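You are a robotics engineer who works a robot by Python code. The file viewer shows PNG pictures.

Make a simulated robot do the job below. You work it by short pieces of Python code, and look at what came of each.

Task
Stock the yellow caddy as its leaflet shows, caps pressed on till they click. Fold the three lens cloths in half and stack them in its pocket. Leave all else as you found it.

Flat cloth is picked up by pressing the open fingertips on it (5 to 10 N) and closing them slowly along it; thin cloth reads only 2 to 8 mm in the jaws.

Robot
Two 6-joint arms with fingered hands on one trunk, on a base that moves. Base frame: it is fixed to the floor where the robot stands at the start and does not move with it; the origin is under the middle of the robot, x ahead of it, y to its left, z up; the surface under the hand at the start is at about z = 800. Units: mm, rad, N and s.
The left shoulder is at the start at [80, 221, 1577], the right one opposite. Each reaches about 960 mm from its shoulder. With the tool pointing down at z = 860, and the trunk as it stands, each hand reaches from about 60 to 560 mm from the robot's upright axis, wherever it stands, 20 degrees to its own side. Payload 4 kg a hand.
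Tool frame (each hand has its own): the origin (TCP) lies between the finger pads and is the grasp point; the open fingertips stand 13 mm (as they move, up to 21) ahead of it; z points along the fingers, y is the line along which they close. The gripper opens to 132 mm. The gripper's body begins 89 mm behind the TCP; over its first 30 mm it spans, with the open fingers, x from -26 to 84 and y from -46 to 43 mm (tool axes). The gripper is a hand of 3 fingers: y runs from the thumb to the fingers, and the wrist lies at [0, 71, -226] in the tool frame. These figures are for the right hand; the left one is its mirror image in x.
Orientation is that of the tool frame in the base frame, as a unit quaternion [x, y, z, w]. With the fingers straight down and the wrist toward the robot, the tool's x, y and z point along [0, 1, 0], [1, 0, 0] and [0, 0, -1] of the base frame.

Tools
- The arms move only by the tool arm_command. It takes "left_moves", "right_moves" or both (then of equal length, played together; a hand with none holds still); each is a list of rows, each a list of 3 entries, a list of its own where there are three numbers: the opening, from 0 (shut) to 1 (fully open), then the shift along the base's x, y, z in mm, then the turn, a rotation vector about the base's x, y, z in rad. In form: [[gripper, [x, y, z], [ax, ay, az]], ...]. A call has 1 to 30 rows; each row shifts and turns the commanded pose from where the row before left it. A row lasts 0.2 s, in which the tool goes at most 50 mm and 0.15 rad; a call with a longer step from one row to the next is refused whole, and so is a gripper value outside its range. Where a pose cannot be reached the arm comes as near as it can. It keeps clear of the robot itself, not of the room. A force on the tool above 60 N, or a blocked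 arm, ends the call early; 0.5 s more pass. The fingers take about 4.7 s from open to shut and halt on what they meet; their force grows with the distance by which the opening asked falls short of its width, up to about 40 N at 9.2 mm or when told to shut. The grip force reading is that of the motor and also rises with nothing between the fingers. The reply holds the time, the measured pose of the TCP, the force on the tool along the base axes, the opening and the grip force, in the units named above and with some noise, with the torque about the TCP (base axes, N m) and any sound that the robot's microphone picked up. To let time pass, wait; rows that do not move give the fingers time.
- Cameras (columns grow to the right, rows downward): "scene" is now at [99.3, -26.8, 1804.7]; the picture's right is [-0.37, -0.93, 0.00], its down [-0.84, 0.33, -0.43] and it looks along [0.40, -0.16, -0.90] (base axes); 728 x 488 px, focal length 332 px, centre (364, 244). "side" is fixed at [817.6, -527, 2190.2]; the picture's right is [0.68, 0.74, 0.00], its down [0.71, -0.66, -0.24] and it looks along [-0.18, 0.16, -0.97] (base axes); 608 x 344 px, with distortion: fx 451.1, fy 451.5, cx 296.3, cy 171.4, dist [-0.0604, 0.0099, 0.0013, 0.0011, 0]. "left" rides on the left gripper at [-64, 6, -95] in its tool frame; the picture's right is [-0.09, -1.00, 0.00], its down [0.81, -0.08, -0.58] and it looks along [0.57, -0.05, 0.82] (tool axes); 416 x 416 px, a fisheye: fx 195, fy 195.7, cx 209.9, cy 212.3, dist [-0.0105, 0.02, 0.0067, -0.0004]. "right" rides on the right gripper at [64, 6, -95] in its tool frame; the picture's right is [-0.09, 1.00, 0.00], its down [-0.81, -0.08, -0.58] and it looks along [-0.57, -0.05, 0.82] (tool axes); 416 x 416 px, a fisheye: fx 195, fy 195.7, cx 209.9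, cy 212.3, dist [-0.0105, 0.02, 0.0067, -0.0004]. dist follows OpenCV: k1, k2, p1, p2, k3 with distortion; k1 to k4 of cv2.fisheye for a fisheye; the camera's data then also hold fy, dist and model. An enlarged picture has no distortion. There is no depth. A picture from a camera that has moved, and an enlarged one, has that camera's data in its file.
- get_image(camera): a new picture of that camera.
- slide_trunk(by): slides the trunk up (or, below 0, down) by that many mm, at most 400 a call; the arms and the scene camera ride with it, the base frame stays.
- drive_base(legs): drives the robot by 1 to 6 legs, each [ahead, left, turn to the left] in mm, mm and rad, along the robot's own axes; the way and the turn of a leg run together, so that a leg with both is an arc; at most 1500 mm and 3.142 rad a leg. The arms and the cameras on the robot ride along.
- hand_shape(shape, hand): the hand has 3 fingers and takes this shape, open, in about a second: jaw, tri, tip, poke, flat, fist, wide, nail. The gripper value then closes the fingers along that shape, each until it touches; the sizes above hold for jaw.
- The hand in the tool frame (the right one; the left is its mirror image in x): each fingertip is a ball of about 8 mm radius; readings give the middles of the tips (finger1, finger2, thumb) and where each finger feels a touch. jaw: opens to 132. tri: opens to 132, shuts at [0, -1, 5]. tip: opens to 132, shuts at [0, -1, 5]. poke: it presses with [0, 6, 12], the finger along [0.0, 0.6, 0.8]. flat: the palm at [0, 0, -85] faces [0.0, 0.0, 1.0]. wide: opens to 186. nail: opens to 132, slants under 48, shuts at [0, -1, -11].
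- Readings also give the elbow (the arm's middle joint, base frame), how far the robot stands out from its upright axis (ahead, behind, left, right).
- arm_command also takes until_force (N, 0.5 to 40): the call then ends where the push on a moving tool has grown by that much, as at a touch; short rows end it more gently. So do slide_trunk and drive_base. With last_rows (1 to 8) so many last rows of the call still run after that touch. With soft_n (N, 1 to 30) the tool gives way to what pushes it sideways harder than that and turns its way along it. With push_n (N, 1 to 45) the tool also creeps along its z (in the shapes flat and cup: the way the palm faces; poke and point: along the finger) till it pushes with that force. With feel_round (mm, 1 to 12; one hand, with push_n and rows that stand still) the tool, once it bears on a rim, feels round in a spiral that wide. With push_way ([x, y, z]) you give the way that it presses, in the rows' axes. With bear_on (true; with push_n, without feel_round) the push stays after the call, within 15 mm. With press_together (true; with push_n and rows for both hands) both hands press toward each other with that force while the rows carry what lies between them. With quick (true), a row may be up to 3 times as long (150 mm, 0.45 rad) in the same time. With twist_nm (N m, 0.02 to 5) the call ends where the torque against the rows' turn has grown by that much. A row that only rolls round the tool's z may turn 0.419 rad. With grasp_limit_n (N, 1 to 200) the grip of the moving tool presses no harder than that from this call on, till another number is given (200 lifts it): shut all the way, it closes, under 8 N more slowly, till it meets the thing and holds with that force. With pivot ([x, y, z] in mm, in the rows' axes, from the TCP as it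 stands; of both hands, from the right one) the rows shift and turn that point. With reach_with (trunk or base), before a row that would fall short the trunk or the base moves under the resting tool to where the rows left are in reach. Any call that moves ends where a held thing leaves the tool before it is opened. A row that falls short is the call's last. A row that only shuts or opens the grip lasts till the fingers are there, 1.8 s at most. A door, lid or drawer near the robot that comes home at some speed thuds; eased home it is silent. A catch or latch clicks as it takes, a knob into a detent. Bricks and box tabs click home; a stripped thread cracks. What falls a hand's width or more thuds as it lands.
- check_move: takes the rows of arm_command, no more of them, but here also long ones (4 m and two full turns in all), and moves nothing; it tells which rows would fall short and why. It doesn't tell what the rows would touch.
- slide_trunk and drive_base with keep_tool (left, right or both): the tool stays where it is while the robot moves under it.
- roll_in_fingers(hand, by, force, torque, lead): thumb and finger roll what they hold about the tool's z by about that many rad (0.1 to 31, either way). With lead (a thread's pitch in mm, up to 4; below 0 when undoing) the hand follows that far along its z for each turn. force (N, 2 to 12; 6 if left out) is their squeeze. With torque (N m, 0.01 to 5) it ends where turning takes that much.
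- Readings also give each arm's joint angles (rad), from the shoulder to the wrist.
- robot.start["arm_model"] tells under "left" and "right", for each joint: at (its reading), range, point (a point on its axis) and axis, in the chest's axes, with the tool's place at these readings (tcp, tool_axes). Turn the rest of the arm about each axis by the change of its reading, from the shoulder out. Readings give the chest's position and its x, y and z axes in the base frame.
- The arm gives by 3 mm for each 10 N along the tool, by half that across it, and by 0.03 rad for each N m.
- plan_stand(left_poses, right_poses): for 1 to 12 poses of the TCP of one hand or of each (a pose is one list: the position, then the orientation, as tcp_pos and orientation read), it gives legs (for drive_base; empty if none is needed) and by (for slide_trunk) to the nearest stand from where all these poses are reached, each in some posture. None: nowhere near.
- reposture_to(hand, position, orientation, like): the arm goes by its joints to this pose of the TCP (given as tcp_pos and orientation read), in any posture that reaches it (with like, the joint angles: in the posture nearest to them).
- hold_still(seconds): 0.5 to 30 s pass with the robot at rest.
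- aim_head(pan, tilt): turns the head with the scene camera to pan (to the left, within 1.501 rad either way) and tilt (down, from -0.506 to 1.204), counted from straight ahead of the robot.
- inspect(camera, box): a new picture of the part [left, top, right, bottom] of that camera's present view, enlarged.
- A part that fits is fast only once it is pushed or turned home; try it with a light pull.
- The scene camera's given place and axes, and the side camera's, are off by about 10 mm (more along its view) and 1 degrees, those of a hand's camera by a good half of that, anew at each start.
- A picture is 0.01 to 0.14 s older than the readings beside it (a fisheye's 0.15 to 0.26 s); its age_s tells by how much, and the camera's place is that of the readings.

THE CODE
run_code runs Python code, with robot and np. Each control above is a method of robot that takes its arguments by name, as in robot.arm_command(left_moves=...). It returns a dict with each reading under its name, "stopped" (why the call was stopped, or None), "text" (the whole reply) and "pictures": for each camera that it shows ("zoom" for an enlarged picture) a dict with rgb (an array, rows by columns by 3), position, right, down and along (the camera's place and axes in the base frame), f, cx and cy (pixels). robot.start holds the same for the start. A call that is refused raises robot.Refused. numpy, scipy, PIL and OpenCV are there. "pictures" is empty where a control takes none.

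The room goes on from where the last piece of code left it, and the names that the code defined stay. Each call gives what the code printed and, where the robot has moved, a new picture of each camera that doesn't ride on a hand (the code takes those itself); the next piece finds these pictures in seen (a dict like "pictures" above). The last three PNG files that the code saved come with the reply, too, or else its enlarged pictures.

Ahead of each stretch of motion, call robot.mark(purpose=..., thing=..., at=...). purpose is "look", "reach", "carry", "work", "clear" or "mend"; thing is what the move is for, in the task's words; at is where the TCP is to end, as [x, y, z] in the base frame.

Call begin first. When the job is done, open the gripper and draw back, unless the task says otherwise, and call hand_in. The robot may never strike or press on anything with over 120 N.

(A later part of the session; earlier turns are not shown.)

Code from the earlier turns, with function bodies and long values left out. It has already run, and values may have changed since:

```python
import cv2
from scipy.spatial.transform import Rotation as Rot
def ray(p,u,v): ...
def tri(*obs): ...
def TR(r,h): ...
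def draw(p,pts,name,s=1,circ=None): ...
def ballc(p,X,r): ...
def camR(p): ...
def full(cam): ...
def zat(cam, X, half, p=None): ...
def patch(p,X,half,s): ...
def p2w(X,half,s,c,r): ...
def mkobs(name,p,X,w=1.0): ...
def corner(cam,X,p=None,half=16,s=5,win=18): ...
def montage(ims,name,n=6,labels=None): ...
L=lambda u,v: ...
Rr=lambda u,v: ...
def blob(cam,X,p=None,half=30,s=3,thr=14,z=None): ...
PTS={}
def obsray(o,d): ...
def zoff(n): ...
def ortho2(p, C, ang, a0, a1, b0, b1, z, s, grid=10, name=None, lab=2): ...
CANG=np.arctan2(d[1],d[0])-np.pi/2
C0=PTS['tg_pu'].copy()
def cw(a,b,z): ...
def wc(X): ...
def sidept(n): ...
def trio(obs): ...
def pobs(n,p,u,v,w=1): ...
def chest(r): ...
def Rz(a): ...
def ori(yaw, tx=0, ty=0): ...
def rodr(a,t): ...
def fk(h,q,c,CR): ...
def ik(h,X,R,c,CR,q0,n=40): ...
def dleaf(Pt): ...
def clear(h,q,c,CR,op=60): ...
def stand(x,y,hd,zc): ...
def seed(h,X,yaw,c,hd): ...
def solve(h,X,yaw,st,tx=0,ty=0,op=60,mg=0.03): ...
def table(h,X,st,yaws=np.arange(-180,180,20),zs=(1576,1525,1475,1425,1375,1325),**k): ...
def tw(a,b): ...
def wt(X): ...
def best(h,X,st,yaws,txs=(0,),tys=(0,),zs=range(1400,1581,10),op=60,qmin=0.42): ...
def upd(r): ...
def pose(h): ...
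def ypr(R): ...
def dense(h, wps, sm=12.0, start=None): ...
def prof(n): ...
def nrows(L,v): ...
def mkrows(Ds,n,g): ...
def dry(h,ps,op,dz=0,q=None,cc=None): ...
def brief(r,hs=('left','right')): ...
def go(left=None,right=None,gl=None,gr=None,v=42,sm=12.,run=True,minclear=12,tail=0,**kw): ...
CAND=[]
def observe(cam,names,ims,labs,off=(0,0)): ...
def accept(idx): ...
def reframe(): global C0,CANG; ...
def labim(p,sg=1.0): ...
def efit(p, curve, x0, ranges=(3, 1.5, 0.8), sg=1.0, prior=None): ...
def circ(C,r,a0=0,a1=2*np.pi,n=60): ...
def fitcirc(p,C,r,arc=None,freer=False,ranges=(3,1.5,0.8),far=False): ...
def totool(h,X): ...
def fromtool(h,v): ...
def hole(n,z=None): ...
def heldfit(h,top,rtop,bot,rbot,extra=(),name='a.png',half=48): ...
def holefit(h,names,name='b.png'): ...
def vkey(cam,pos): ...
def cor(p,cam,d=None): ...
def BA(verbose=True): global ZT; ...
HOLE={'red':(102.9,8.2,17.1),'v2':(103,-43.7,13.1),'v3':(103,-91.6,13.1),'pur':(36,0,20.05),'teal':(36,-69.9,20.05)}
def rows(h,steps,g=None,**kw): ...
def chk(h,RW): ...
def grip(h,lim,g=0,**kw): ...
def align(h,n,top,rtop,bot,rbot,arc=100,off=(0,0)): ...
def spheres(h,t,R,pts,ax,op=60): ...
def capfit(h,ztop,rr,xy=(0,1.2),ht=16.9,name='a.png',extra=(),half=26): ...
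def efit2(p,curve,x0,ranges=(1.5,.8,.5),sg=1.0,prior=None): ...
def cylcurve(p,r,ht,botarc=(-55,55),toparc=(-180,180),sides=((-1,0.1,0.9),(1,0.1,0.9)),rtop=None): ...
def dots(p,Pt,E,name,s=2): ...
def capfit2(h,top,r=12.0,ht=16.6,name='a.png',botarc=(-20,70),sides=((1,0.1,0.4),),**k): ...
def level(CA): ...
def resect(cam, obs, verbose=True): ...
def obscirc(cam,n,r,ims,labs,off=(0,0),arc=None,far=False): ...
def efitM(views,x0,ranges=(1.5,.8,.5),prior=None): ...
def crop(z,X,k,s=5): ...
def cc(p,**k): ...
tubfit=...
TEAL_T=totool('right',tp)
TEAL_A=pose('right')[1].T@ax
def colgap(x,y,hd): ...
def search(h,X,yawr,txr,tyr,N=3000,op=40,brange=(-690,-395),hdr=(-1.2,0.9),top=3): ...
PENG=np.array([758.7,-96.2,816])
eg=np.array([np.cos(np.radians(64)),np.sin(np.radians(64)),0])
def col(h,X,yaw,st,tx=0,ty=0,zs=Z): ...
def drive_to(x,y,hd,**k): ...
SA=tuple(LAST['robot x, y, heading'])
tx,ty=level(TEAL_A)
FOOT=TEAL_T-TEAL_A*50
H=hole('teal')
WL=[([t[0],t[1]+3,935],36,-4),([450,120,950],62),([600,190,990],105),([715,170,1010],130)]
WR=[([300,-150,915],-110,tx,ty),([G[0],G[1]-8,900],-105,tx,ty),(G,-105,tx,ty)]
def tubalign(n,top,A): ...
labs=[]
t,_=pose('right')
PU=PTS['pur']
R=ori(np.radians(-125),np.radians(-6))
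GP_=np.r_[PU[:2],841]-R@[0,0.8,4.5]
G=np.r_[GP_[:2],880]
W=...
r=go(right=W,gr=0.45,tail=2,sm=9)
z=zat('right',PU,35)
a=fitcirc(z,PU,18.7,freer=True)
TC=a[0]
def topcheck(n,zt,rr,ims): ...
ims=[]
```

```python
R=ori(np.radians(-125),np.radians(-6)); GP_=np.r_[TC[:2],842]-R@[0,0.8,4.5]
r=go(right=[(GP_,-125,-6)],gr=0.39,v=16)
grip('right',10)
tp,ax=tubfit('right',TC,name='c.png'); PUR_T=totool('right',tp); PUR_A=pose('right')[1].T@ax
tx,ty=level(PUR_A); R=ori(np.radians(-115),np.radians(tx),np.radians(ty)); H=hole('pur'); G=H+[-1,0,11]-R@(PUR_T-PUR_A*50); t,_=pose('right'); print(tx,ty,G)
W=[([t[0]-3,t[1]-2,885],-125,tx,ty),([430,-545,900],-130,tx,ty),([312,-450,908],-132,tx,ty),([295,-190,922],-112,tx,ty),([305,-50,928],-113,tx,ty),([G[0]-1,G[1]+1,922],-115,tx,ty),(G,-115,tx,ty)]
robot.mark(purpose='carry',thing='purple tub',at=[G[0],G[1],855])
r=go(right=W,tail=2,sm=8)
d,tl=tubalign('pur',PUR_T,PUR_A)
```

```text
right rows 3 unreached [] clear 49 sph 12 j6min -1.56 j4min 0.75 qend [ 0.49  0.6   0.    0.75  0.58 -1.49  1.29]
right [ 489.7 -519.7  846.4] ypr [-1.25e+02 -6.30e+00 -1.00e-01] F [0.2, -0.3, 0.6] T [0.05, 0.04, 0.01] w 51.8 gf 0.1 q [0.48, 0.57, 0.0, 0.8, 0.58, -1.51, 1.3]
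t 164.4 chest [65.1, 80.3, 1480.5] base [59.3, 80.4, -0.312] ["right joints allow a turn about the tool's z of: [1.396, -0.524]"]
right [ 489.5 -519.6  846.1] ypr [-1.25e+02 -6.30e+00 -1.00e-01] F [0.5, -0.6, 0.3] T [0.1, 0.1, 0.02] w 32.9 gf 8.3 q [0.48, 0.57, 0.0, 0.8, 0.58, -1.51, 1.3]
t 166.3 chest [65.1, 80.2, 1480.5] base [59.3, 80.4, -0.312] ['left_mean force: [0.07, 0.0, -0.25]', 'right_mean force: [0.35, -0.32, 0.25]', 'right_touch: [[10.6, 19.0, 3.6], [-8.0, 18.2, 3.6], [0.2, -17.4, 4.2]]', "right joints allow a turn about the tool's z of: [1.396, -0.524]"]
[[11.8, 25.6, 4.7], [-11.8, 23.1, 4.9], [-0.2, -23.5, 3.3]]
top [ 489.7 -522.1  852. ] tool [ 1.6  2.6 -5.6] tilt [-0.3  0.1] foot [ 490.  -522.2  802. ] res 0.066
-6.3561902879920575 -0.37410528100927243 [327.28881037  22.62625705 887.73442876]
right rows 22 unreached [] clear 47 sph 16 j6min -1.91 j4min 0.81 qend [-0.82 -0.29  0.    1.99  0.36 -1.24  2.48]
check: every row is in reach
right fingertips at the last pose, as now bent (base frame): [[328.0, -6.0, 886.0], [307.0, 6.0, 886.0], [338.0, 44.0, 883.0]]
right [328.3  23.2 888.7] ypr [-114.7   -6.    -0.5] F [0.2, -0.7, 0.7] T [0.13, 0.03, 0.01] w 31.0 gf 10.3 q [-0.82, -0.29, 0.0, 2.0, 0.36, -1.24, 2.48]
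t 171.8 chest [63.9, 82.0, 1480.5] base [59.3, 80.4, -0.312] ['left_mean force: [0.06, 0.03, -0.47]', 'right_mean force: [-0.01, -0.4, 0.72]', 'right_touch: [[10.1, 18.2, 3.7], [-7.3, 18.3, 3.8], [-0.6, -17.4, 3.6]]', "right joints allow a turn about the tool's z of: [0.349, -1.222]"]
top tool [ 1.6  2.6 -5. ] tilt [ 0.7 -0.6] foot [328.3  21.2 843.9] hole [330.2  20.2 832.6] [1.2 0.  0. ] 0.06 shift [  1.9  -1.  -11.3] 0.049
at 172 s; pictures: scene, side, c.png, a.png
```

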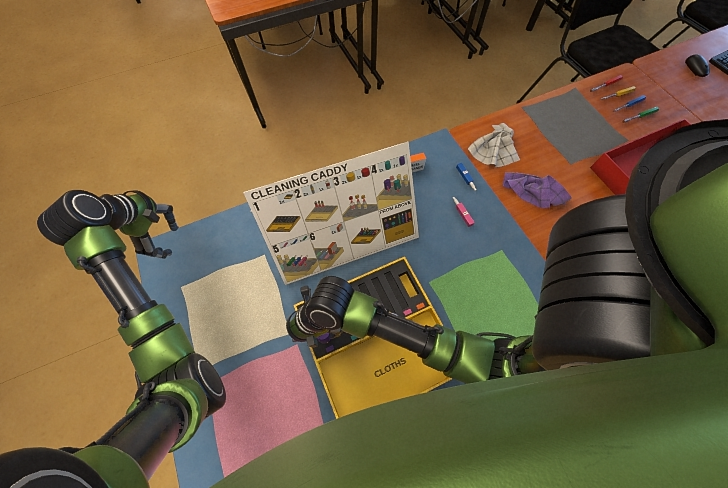

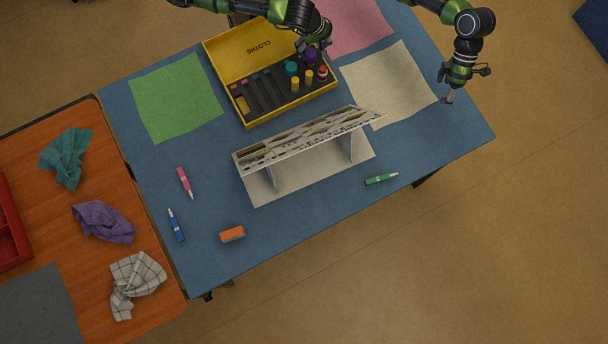

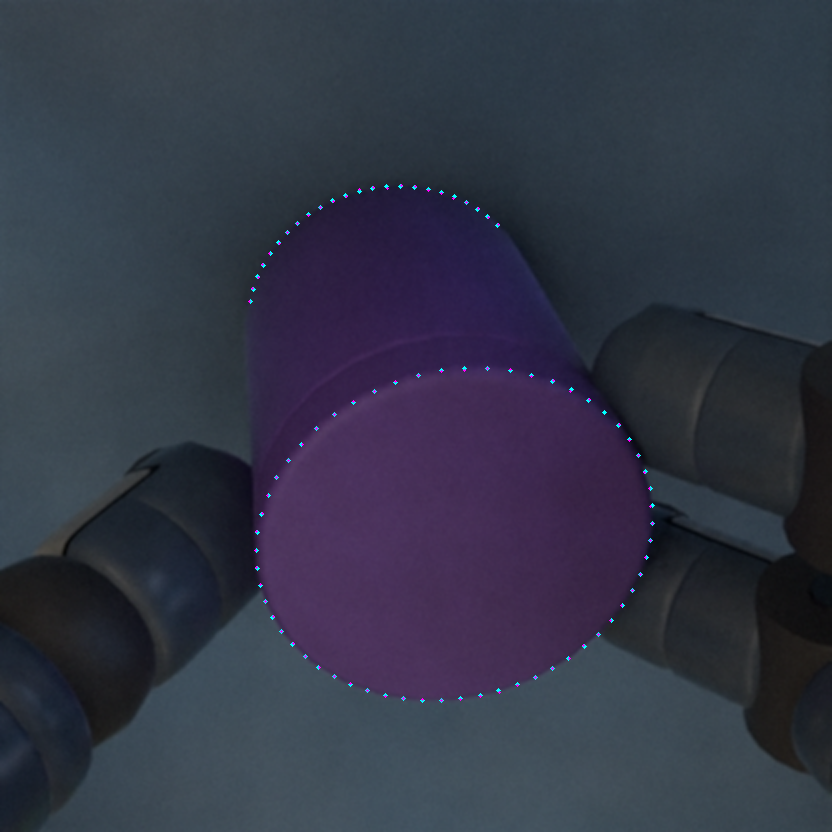

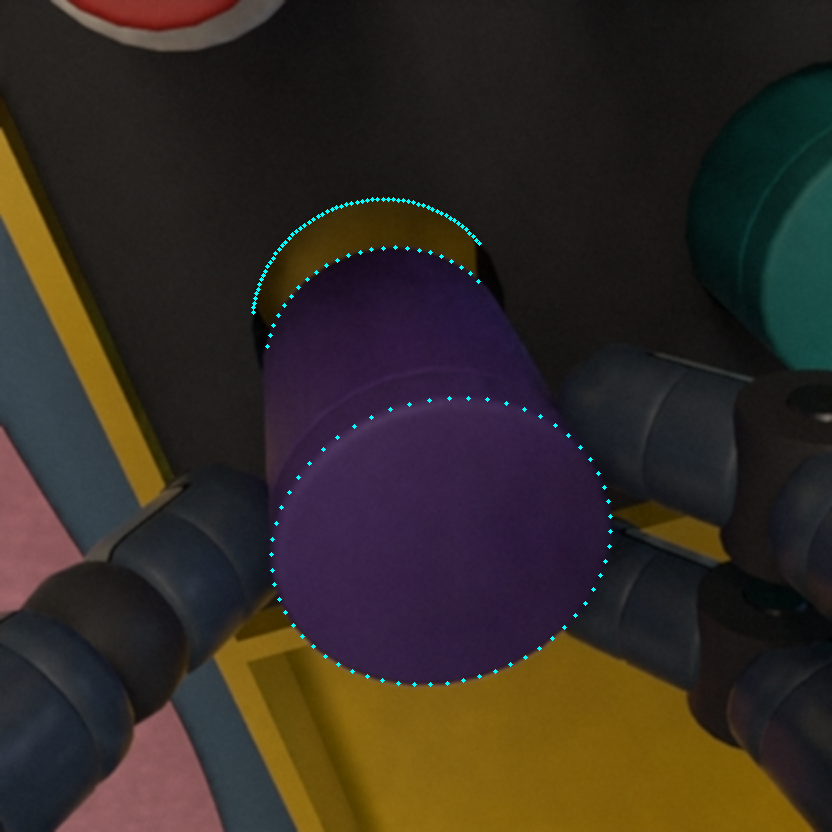

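```python
r=rows('right',[(1.2,-0.7,-3),(0.6,-0.4,-5)]+[(0,0,-5)]*4+[(0,0,-2.5)]*4,until_force=3.5)
if r['right_tcp_pos'][2]<859:
    robot.mark(purpose='clear',thing='purple tub',at=[330,22,895])
    r=rows('right',[(0,0,0.8)],g=0.32)
ims=[]
for cam in('side','scene'):
    for C,an in(([349,-540],-17),([456,-655],163)):
        z=zat(cam,[C[0],C[1],815],50); ims.append(ortho2(z,C,np.radians(an),-50,75,-22,22,816,6,grid=5))
montage(ims,'a.png',4)
ims=[ortho2(zat(cam,[583,-543,830],50),[583,-543],np.radians(68),-55,55,-40,40,845,6,grid=5) for cam in('side','scene')]; montage(ims,'b.png',2)
```

```text
STOPPED: stopped in row 10 (right hand): the force on the tool changed by as much as was asked; the commanded pose now lies on the row's line, as far along as the tool got
right [329.5  21.5 853.5] ypr [-114.7   -6.1   -0.5] F [0.2, 0.4, 0.6] T [-0.03, 0.05, 0.01] w 31.3 gf 10.1 q [-0.81, -0.29, 0.0, 1.9, 0.38, -1.15, 2.43]
t 174.6 chest [64.2, 82.1, 1480.4] base [59.3, 80.4, -0.312] ['right_touch: [[9.7, 18.9, 4.2], [-8.3, 18.0, 3.9], [-0.2, -16.5, 3.7]]', "right joints allow a turn about the tool's z of: [0.349, -1.396]", "stopped in row 10 (right hand): the force on the tool changed by as much as was asked; the commanded pose now lies on the row's line, as far along as the tool got"]
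right [329.4  21.5 853.8] ypr [-114.7   -6.    -0.5] F [0.1, -0.1, 0.4] T [0.02, 0.03, 0.01] w 42.5 gf 0.0 q [-0.81, -0.29, 0.0, 1.9, 0.38, -1.15, 2.43]
t 175.7 chest [63.9, 82.1, 1480.5] base [59.3, 80.4, -0.312] ["right joints allow a turn about the tool's z of: [0.349, -1.396]"]
at 176 s; pictures: scene, side, a.png, b.png
```

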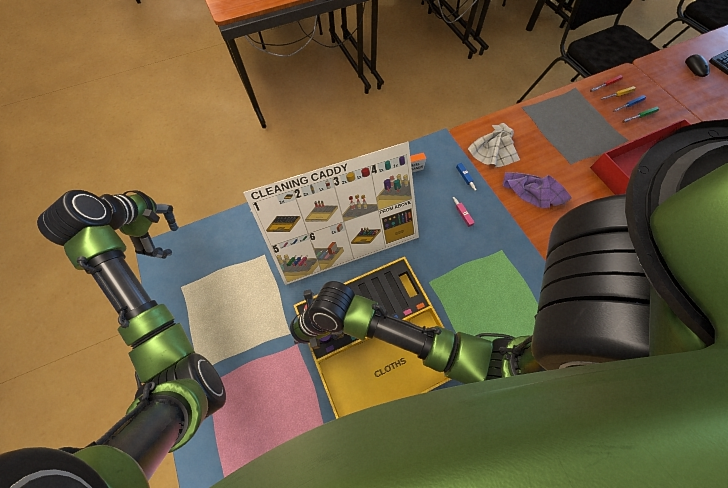

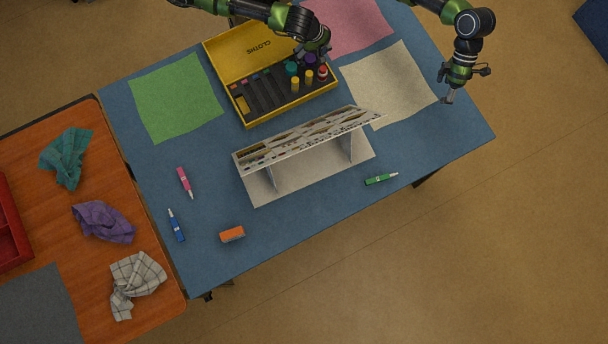

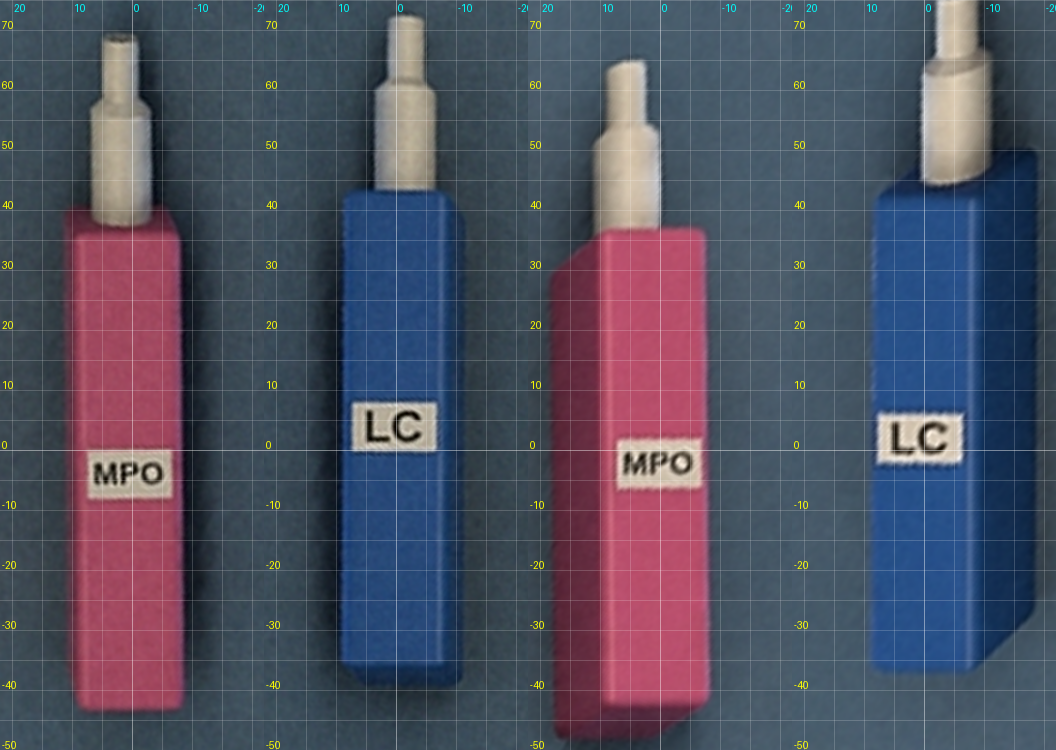

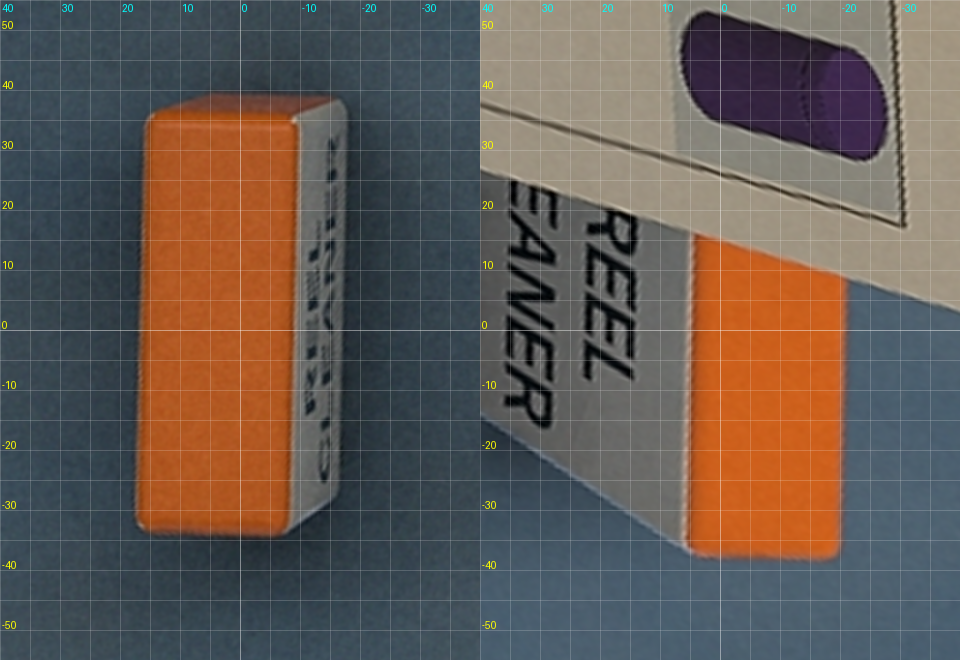

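```python
def penR(x): return Rz(x[3])@Rot.from_rotvec([x[4],x[5],0]).as_matrix()   # yaw, roll, pitch
def seg(a,b,n):
    a=np.array(a,float); b=np.array(b,float); return a+np.linspace(0,1,n)[:,None]*(b-a), np.tile((b-a)/np.linalg.norm(b-a),(n,1))
def pencurve(parts):
    P_=np.vstack([p for p,_ in parts]); T_=np.vstack([t for _,t in parts])
    return lambda x:(x[:3]+P_@penR(x).T,None,T_@penR(x).T)
LBL=[seg((4.1,-5.5,0),(4.1,5.5,0),8),seg((-4.1,-5.5,0),(-4.1,5.5,0),8),seg((-3,7.05,0),(3,7.05,0),6),seg((-3,-7.05,0),(3,-7.05,0),6)]
def sidesP(a0,a1,n=10): return [seg((a0,8.7,-0.8),(a1,8.7,-0.8),n),seg((a0,-8.7,-0.8),(a1,-8.7,-0.8),n)]
ENDS=[seg((39.4,-7,-.5),(39.4,7,-.5),8),seg((-39.4,-7,-.5),(-39.4,7,-.5),8)]
def penfit(h,C,ang,name='a.png',rg=(2.5,1.5,.8,.5),zs=0.5,parts=None,roll=0,pitch=0,ts=6.):
    z=zat(h,np.asarray(C,float),52); cv=pencurve(parts or LBL+sidesP(-37,-20)+sidesP(20,37)+ENDS); x0=np.r_[C,np.radians([ang,roll,pitch])]
    x,E,e=efit2(z,cv,x0,ranges=rg,prior=lambda x:[(x[2]-x0[2])*zs,(x[4]-x0[4])*ts,(x[5]-x0[5])*ts])
    print('pen',x[:3].round(1),'yaw/roll/pitch',np.degrees(x[3:]).round(1),'tool',totool(h,x[:3]).round(1),round(e,3)); dots(z,cv(x)[0],E,name); return x
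t,_=pose('right'); PK=np.array([346.0,-538.6,817.5]); an=-16.7; e_=np.array([np.cos(np.radians(an)),np.sin(np.radians(an)),0]); G=np.r_[(PK+3*e_)[:2],850]
W=[([t[0],t[1],902],-114,-6),([300,-60,905],-112,-5),([290,-200,900],-108,-5),([320,-420,885],-112,-8),([G[0]-2,G[1]+10,868],-108,-2),(G,an-90)]
robot.mark(purpose='reach',thing='pink pen',at=[G[0],G[1],818])
_=go(right=W,gr=0.28,tail=2,sm=8,run=False)
```

```text
right rows 19 unreached [] clear 59 sph 16 j6min -1.98 j4min 1.01 qend [ 0.74  0.43  0.    1.01  0.52 -1.92  0.87]
check: every row is in reach
right fingertips at the last pose, as now bent (base frame): [[352.0, -571.0, 845.0], [329.0, -564.0, 845.0], [358.0, -512.0, 846.0]]
at 176 s; pictures: scene, side
```

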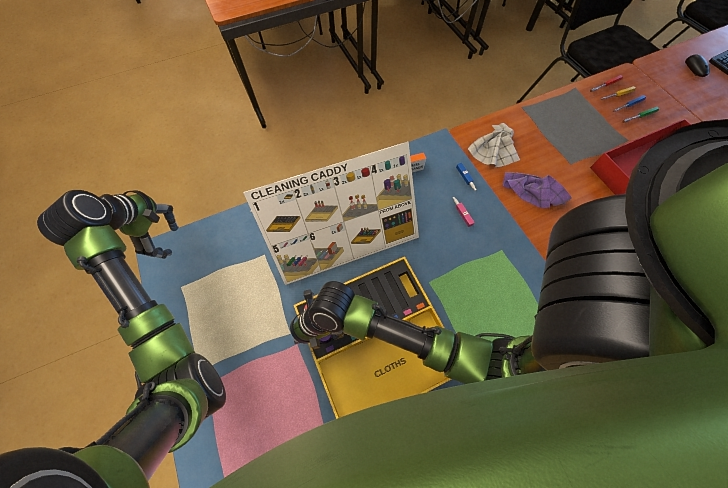

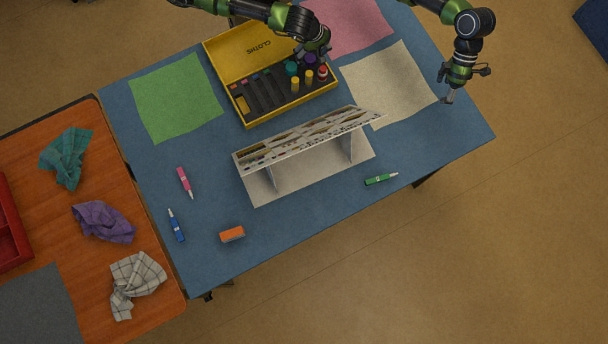

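```python
r=go(right=W,gr=lambda u:0.32 if u<0.2 else 0.27,tail=2,sm=8)
x=penfit('right',PK,an)
ims=[]; topcheck('pur',859.5,18.7,ims)
```

```text
right rows 19 unreached [] clear 59 sph 16 j6min -1.98 j4min 1.01 qend [ 0.74  0.43  0.    1.01  0.52 -1.92  0.87]
check: every row is in reach
right fingertips at the last pose, as now bent (base frame): [[352.0, -571.0, 845.0], [329.0, -564.0, 845.0], [358.0, -512.0, 846.0]]
right [ 348.7 -540.4  850. ] ypr [-1.069e+02 -2.000e-01  1.000e-01] F [0.5, -0.1, 0.9] T [-0.01, 0.09, 0.01] w 35.6 gf 0.1 q [0.74, 0.41, 0.0, 1.05, 0.52, -1.93, 0.88]
t 180.7 chest [64.5, 80.1, 1480.5] base [59.3, 80.4, -0.312] ['left_mean force: [-0.16, -0.11, -0.13]', 'right_mean force: [0.52, -0.07, 0.55]', "right joints allow a turn about the tool's z of: [2.094, -0.175]"]
pen [ 347.7 -539.3  820.7] yaw/roll/pitch [-16.6   0.1  -1.9] tool [-1.3 -0.9 29.2] 0.062
pur [328.9  19.2 859.5] [0.44, 0.44] [-1.000e-01 -9.000e-01  8.595e+02]
at 181 s; pictures: scene, side, a.png
```

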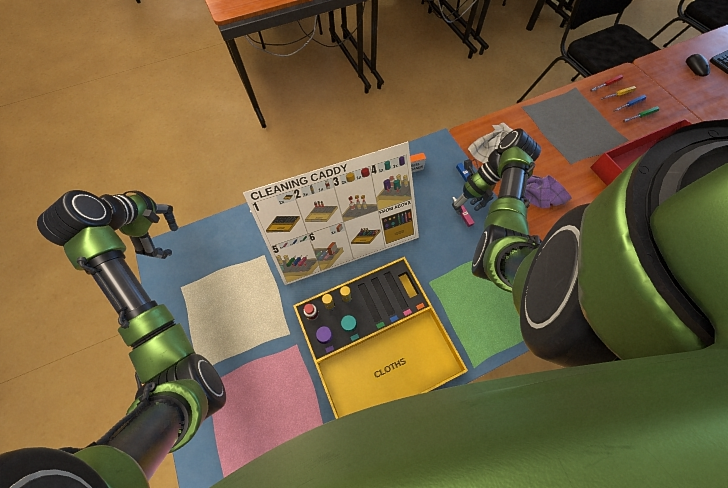

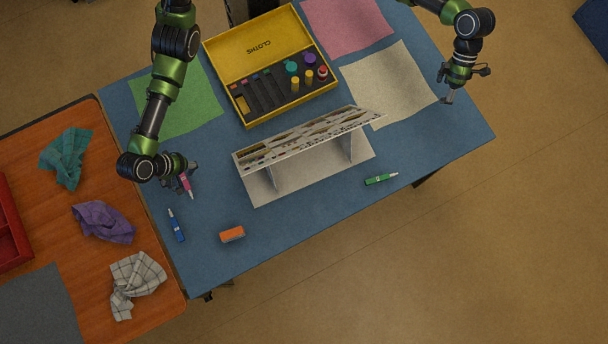

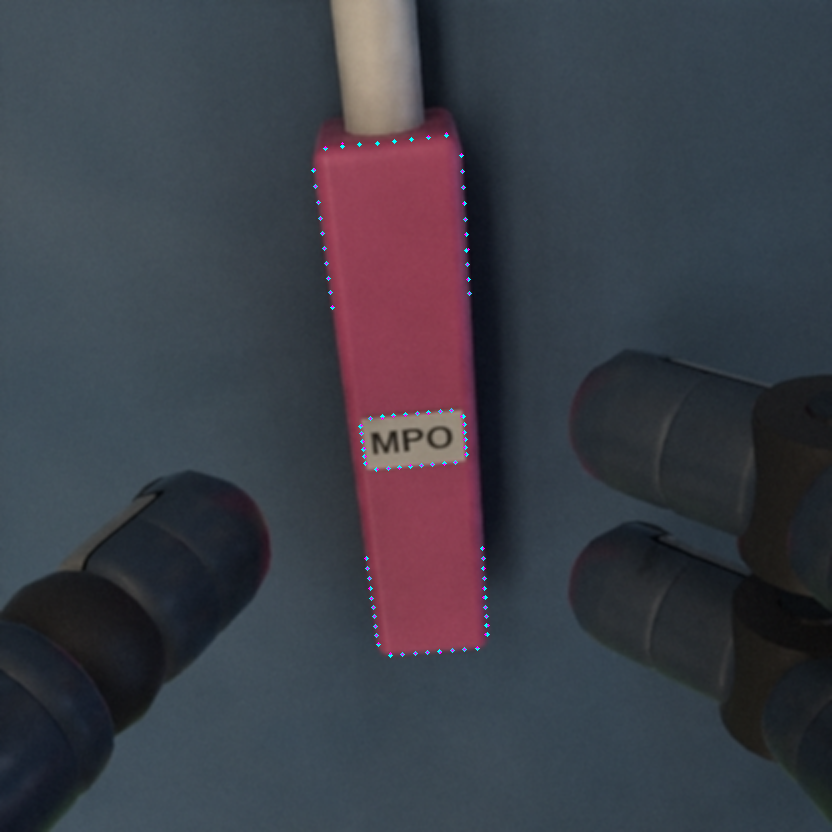

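```python
def penparts(d,s=((-37,-20),(20,37)),ends=(1,-1),lbl=True):
    hw,hl,lo,la,lb=d; ps=[]
    if lbl: ps+=[seg((lo+la,-5.5,0),(lo+la,5.5,0),8),seg((lo-la,-5.5,0),(lo-la,5.5,0),8),seg((lo-3,lb,0),(lo+3,lb,0),6),seg((lo-3,-lb,0),(lo+3,-lb,0),6)]
    for a0,a1 in s: ps+=[seg((a0,hw,-.8),(a1,hw,-.8),10),seg((a0,-hw,-.8),(a1,-hw,-.8),10)]
    return ps+[seg((e*hl,-7,-.5),(e*hl,7,-.5),8) for e in ends]
z=zat('right',PK,52)
cv=lambda y: pencurve(penparts(y[3:]))(np.r_[y[0],y[1],818,y[2],0,0])
y,E,e=efit2(z,cv,np.r_[346.4,-538.9,np.radians(-16.6),8.9,40,0,4.2,7.2],ranges=(1.5,.8,.5)); print(y.round(2),np.degrees(y[2]),e); PD=y[3:]
an=np.degrees(y[2]); e_=np.array([np.cos(y[2]),np.sin(y[2]),0]); G=np.r_[y[:2]+3*e_[:2],818.5]
r=go(right=[(G,an-90)],gr=0.24,v=14)
grip('right',7)
x=penfit('right',np.r_[y[:2],818],an,parts=penparts(PD,s=((24,37),)),ts=3)
```

```text
[ 3.4685e+02 -5.3903e+02 -2.9000e-01  8.9300e+00  3.9630e+01 -5.5000e-01
  4.0500e+00  7.0600e+00] -16.49312443291001 0.03527388856858647
right rows 4 unreached [] clear 90 sph 16 j6min -1.9 j4min 0.86 qend [ 0.74  0.47  0.    0.86  0.5  -1.82  0.81]
right [ 350.6 -538.8  818.2] ypr [-1.064e+02 -1.000e-01  0.000e+00] F [0.2, -0.5, 0.7] T [0.06, 0.04, 0.01] w 32.2 gf 0.0 q [0.74, 0.45, 0.0, 0.9, 0.5, -1.83, 0.82]
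t 182.2 chest [64.5, 80.2, 1480.5] base [59.3, 80.4, -0.312] ["right joints allow a turn about the tool's z of: [2.094, -3.84]"]
right [ 350.5 -539.1  818.1] ypr [-1.064e+02 -1.000e-01  0.000e+00] F [0.2, -0.7, 0.5] T [0.11, 0.03, 0.01] w 13.9 gf 7.1 q [0.74, 0.45, 0.0, 0.9, 0.5, -1.83, 0.82]
t 183.6 chest [64.6, 80.1, 1480.5] base [59.3, 80.4, -0.312] ['left_mean force: [-0.14, -0.13, -0.15]', 'right_mean force: [0.13, -0.62, 0.74]', 'right_touch: [[12.0, 8.7, 4.9], [-12.3, 9.4, 3.9], [-0.2, -9.0, 4.1]]', "right joints allow a turn about the tool's z of: [2.094, -3.84]"]
[[12.3, 13.5, 6.3], [-11.6, 14.7, 5.3], [0.3, -15.8, 3.7]]
pen [ 347.2 -537.1  818.1] yaw/roll/pitch [-15.2   1.3  -0.4] tool [-3.7 -1.   0. ] 0.05
at 184 s; pictures: scene, side, a.png
```

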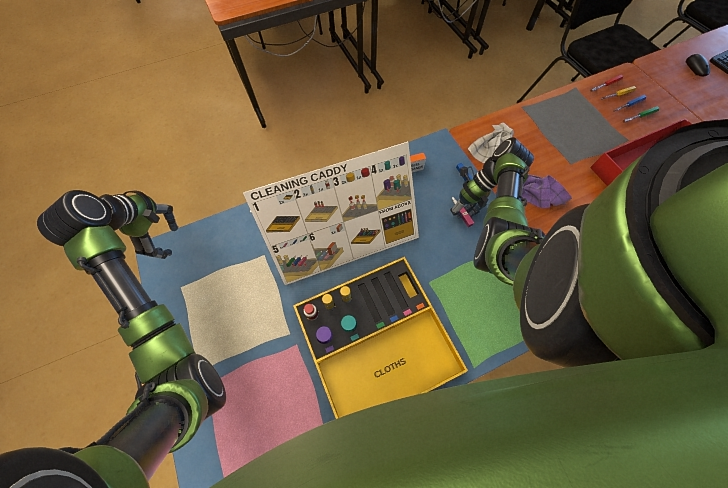

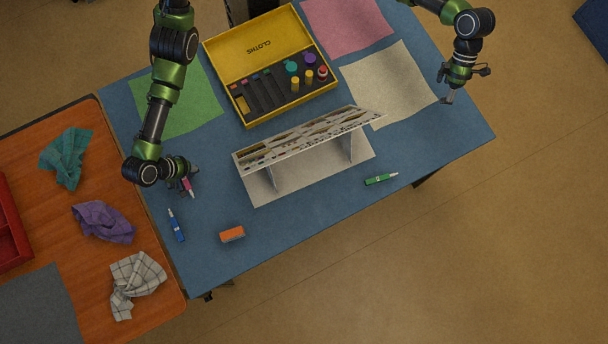

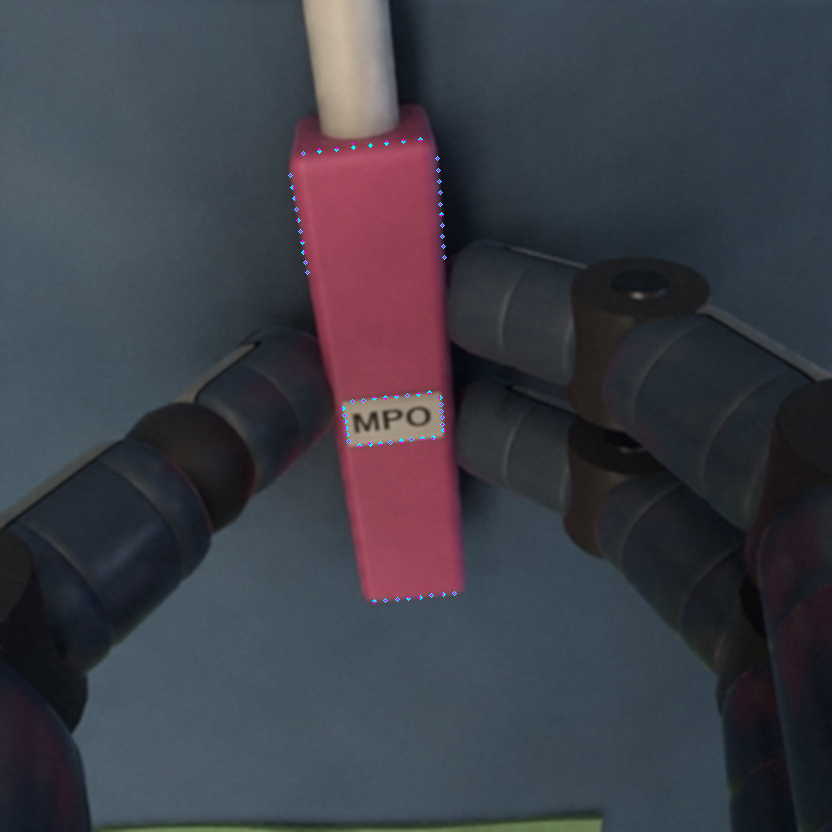

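```python
SLOT={'gr':-143.9,'bl':-183.9,'pi':-223.9}
def inhand(h,x): t,R=pose(h); return R.T@(x[:3]-t), R.T@penR(x)
def slotpose(n,IH,dz):
    Rp=Rz(CANG); R=Rp@IH[1].T; X=cw(53.6,SLOT[n],C0[2]-0.5+18+dz); return X-R@IH[0],R
def wp(X,R,near=None):
    a=np.degrees(ypr(R))
    if near is not None: a[0]+=360*np.round((near-a[0])/360)
    return (X,a[0],a[1],a[2])
def slotfit(h,n,parts=None):
    C=cw(68,SLOT[n],C0[2]-0.5); z=zat(h,cw(85,SLOT[n],833),62)
    ps=parts or [seg((56,-7,0),(56,7,0),8),seg((32,10.1,0),(53,10.1,0),10),seg((32,-10.1,0),(53,-10.1,0),10)]
    cv=lambda y: pencurve(ps)(np.r_[y[0],y[1],C[2],CANG,0,0]); y,E,e=efit2(z,cv,C[:2],ranges=(2.5,1.5,.8)); return y-C[:2],z,cv(y)[0],e
def penalign(h,n,IH,sp=((24,37),),parts=None,ends=(1,-1)):
    t,R=pose(h); Rp=R@IH[1]; an=np.arctan2(Rp[1,0],Rp[0,0]); v=Rot.from_matrix(Rz(-an)@Rp).as_rotvec()
    x=penfit(h,t+R@IH[0],np.degrees(an),parts=penparts(PD,s=sp,ends=ends),roll=np.degrees(v[0]),pitch=np.degrees(v[1]),ts=3,name='b.png')
    off,z,pts,e=slotfit(h,n,parts); foot=x[:3]+penR(x)@[0,0,-17.8]; tgt=cw(53.6,SLOT[n],C0[2]-0.5)+np.r_[off,0]
    out=[np.array([cw(a,SLOT[k]+b,C0[2]-0.5)+np.r_[off,0] for a,b in((12,10.1),(124,10.1),(124,-10.1),(12,-10.1),(12,10.1))]) for k in SLOT]
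    draw(z,out,'a.png',2); print('slot off',off.round(1),round(e,2),'shift',(tgt-foot).round(1),'turn',np.degrees(CANG-x[3]).round(1)); return tgt-foot,x
IH=inhand('right',x); G,RG=slotpose('pi',IH,6); w=wp(G,RG); print(w); t,_=pose('right')
W=[([t[0]-3,t[1]+3,858],-107,-3),([318,-420,880],-110,-7),([G[0]+2,G[1]-20,878],w[1],w[2],w[3]),w]
robot.mark(purpose='carry',thing='pink pen',at=[G[0],G[1],847])
r=go(right=W,tail=2,sm=8,v=38)
d,x=penalign('right','pi',IH)
```

```text
(array([ 290.1425044 , -202.48806236,  856.65195801]), np.float64(-106.49247472526825), np.float64(-1.4286913979207916), np.float64(-0.3370867099015639))
right rows 14 unreached [] clear 65 sph 16 j6min -1.98 j4min 0.94 qend [ 0.19 -0.39  0.    1.97  0.66 -1.72  1.41]
check: every row is in reach
right fingertips at the last pose, as now bent (base frame): [[297.0, -219.0, 851.0], [274.0, -213.0, 852.0], [295.0, -187.0, 853.0]]
right [ 290.3 -201.9  857.7] ypr [-106.4   -1.1   -0.2] F [-0.5, -0.8, 0.5] T [0.11, -0.09, 0.01] w 13.9 gf 7.5 q [0.2, -0.4, 0.0, 1.98, 0.67, -1.72, 1.4]
t 187.0 chest [63.6, 81.8, 1480.5] base [59.3, 80.4, -0.312] ['left_mean force: [-0.12, -0.12, -0.14]', 'right_mean force: [-0.11, -0.42, 0.1]', 'right_touch: [[10.2, 7.6, 4.7], [-12.0, 9.6, 4.5], [0.1, -8.7, 4.0]]', "right joints allow a turn about the tool's z of: [1.396, -0.524]"]
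pen [ 286.9 -200.   857.7] yaw/roll/pitch [-15.3   0.8   0. ] tool [-3.8 -0.9  0. ] 0.044
slot off [0.8 0.7] 0.04 shift [ 0.7 -0.  -7.3] turn -0.0
at 187 s; pictures: scene, side, b.png, a.png
```

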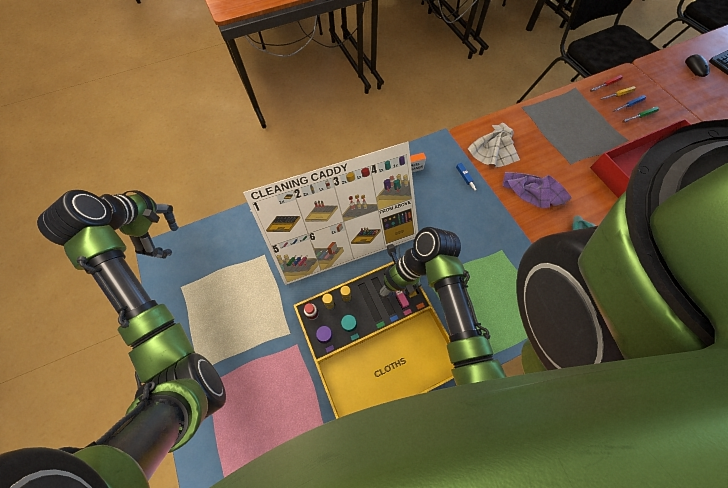

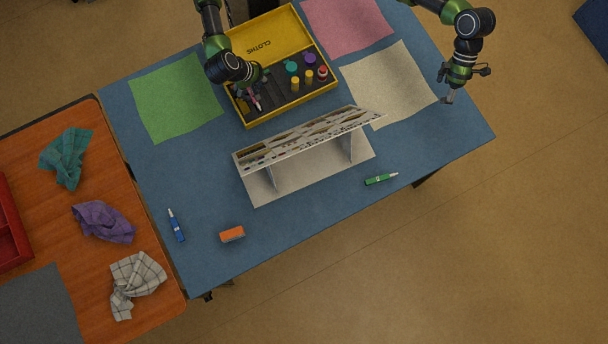

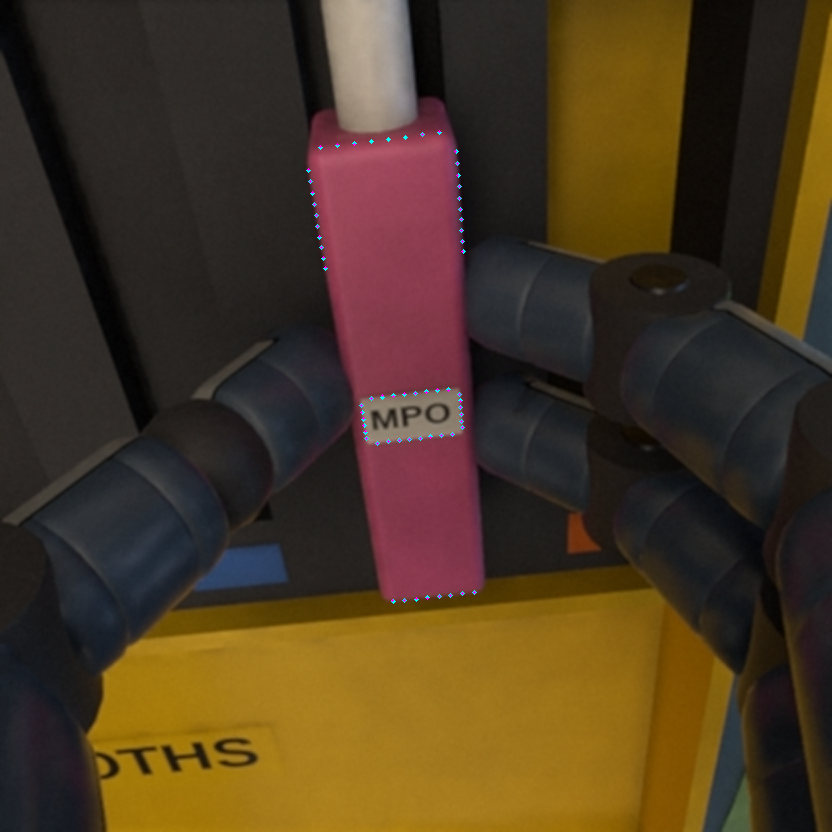

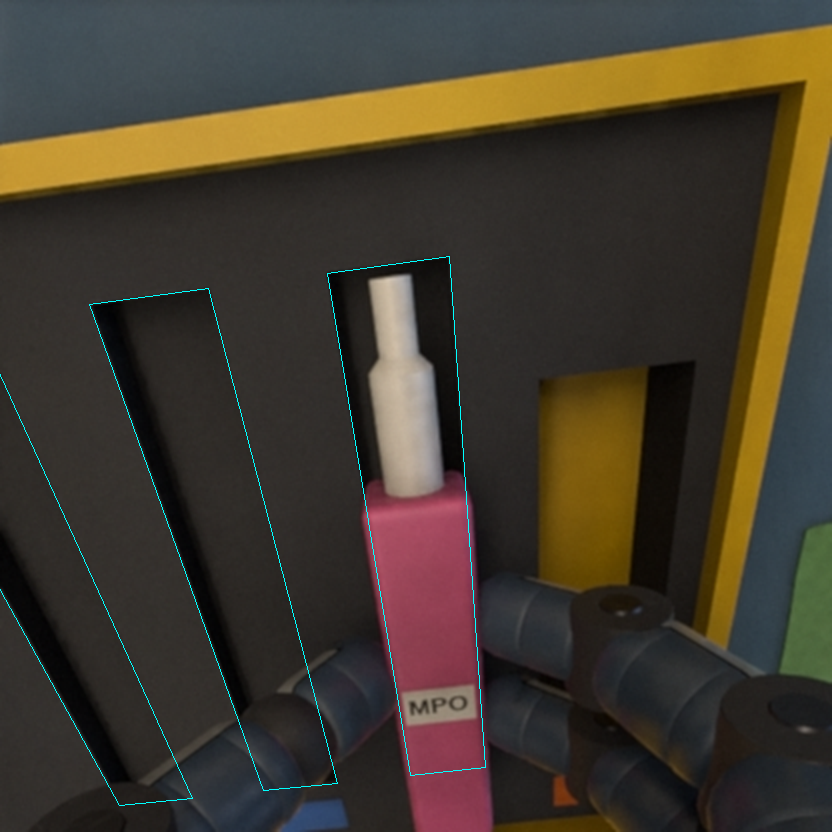

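```python
r=rows('right',[(0.5,0,-3),(0,0,-3),(0,0,-2.5),(0,0,-2.2)],until_force=3)
robot.mark(purpose='clear',thing='pink pen',at=[290,-202,880])
r=rows('right',[(0,0,0)],g=0.19)
def penrest(h,n,name='a.png'):
    x=penfit(h,cw(53.6,SLOT[n],841),np.degrees(CANG),parts=penparts(PD,s=((24,37),)),rg=(3,2,1,.5),zs=0.03,ts=1,name=name); print('in caddy',wc(x[:3]).round(1),np.degrees(x[3]-CANG).round(1))
penrest('right','pi')
for zc in (1420,1410,1400,1390,1380):
    print(zc,end=' '); col('right',[452,-655,818],73,SA,zs=(zc,)); col('right',cw(56,-184,870),-105,SA,zs=(zc,)); col('left',PENG+eg*20,140,SA,0,15,zs=(zc,)); col('right',[582,-541,848],157,SA,zs=(zc,))
```

```text
STOPPED: stopped in row 4 (right hand): the force on the tool changed by as much as was asked; the commanded pose now lies on the row's line, as far along as the tool got
right [ 290.9 -201.7  847.9] ypr [-106.4   -1.1   -0.2] F [0.3, -0.7, 2.3] T [0.16, -0.07, 0.0] w 13.9 gf 6.8 q [0.2, -0.4, 0.0, 1.95, 0.67, -1.7, 1.39]
t 189.0 chest [63.7, 81.9, 1480.5] base [59.3, 80.4, -0.312] ['right_touch: [[11.8, 8.5, 6.4], [-11.5, 9.5, 4.3], [-0.5, -11.6, 5.8]]', "right joints allow a turn about the tool's z of: [1.396, -0.524]", "stopped in row 4 (right hand): the force on the tool changed by as much as was asked; the commanded pose now lies on the row's line, as far along as the tool got"]
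right [ 290.6 -201.5  848.2] ypr [-106.4   -1.1   -0.2] F [-0.6, -0.6, 3.1] T [0.16, -0.13, -0.01] w 25.1 gf 0.1 q [0.2, -0.4, 0.0, 1.95, 0.67, -1.7, 1.39]
t 190.8 chest [63.5, 82.0, 1480.5] base [59.3, 80.4, -0.312] ['left_mean force: [-0.1, -0.13, -0.14]', 'right_mean force: [-0.36, -1.16, 1.84]', 'right_touch: [-, -, [2.0, -23.7, 14.0]]', "right joints allow a turn about the tool's z of: [1.396, -0.524]"]
pen [ 288.  -200.3  842.6] yaw/roll/pitch [-13.9   0.3  -0.6] tool [-2.8 -0.5  5.6] 0.037
in caddy [  54.7 -223.5  842.6] 1.4
1420 right [ 452 -655  818] 73 [(95, [0.7, 0.7, -1.1, -1.8])]
right [ 300. -163.  870.] -105 [(133, [-0.4, 2.2, -1.8, 1.6])]
left [767. -78. 816.] 140 [None]
right [ 582 -541  848] 157 [(20, [0.6, 1.0, -0.9, 2.8])]
1410 right [ 452 -655  818] 73 [(95, [0.7, 0.7, -1.1, -1.9])]
right [ 300. -163.  870.] -105 [(133, [-0.4, 2.2, -1.8, 1.7])]
left [767. -78. 816.] 140 [(27, [0.8, 0.5, -0.7, 2.6])]
right [ 582 -541  848] 157 [(20, [0.6, 1.0, -0.9, 2.8])]
1400 right [ 452 -655  818] 73 [(94, [0.7, 0.8, -1.1, -1.9])]
right [ 300. -163.  870.] -105 [(133, [-0.4, 2.2, -1.8, 1.7])]
left [767. -78. 816.] 140 [(27, [0.7, 0.6, -0.8, 2.7])]
right [ 582 -541  848] 157 [(20, [0.6, 1.0, -0.9, 2.8])]
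1390 right [ 452 -655  818] 73 [(94, [0.6, 0.8, -1.2, -1.9])]
right [ 300. -163.  870.] -105 [(133, [-0.4, 2.3, -1.9, 1.7])]
left [767. -78. 816.] 140 [(27, [0.7, 0.7, -0.8, 2.7])]
right [ 582 -541  848] 157 [(19, [0.6, 1.1, -1.0, 2.8])]
1380 right [ 452 -655  818] 73 [(94, [0.6, 0.9, -1.2, -1.9])]
right [ 300. -163.  870.] -105 [(133, [-0.4, 2.3, -1.9, 1.7])]
left [767. -78. 816.] 140 [(28, [0.7, 0.7, -0.8, 2.8])]
right [ 582 -541  848] 157 [(19, [0.6, 1.1, -1.0, 2.8])]
at 191 s; pictures: scene, side, a.png
```

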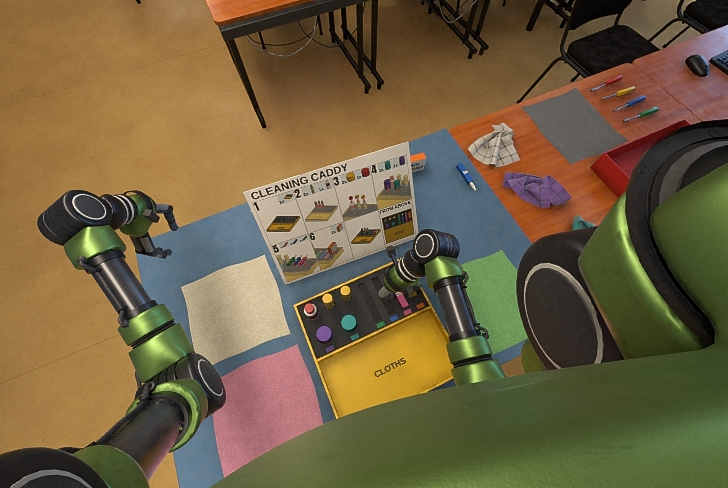

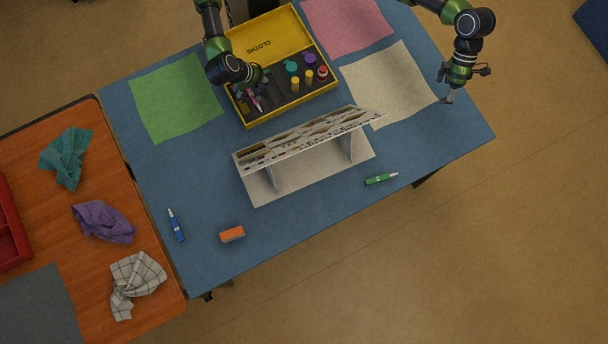

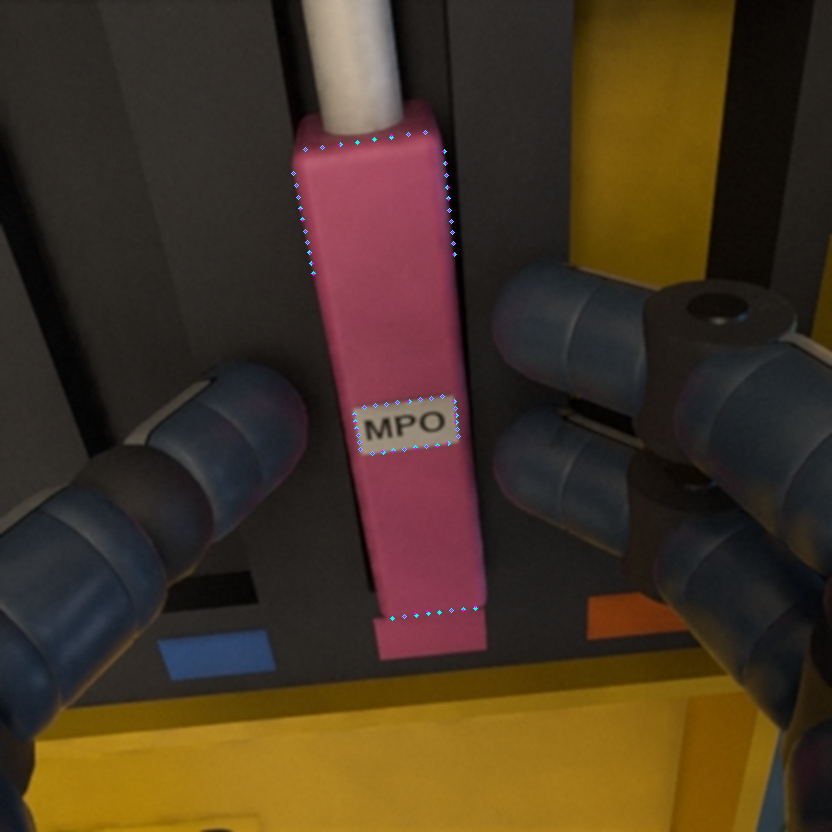

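```python
t,_=pose('right'); BL=np.array([452.8,-654.8,818]); e_=np.array([np.cos(np.radians(163)),np.sin(np.radians(163)),0]); G=np.r_[(BL+3*e_)[:2],931]
W=[([t[0],t[1],885],-106,-3),([300,-330,895],-90,-18),([315,-470,900],-40,-22),([350,-580,915],15,-12),([420,-635,928],55,-2),(G,73)]
_=go(right=W,gr=0.27,sm=12,run=False)
```

```text
right rows 28 unreached [5, 6, 7, 8, 9, 10, 11, 12, 13, 14] clear 84 sph 17 j6min -2.01 j4min 0.91 qend [ 0.51  0.63  0.    0.91 -0.63 -1.22 -1.98]
check: right hand would fall short: row 7, 8, 9, 10, 11, 12, 13, 14, 15, 16, 17, 18, 19, 20, 21 (row 7: joint 5 at its end (1 is at the shoulder); short by 17.0 mm and 0.105 rad; another posture of the arm reaches the last pose; with reach_with the robot looks for a place from which the rows are in reach)
right fingertips at the last pose, as now bent (base frame): [[444.0, -632.0, 924.0], [467.0, -639.0
at 191 s; pictures: scene, side
```

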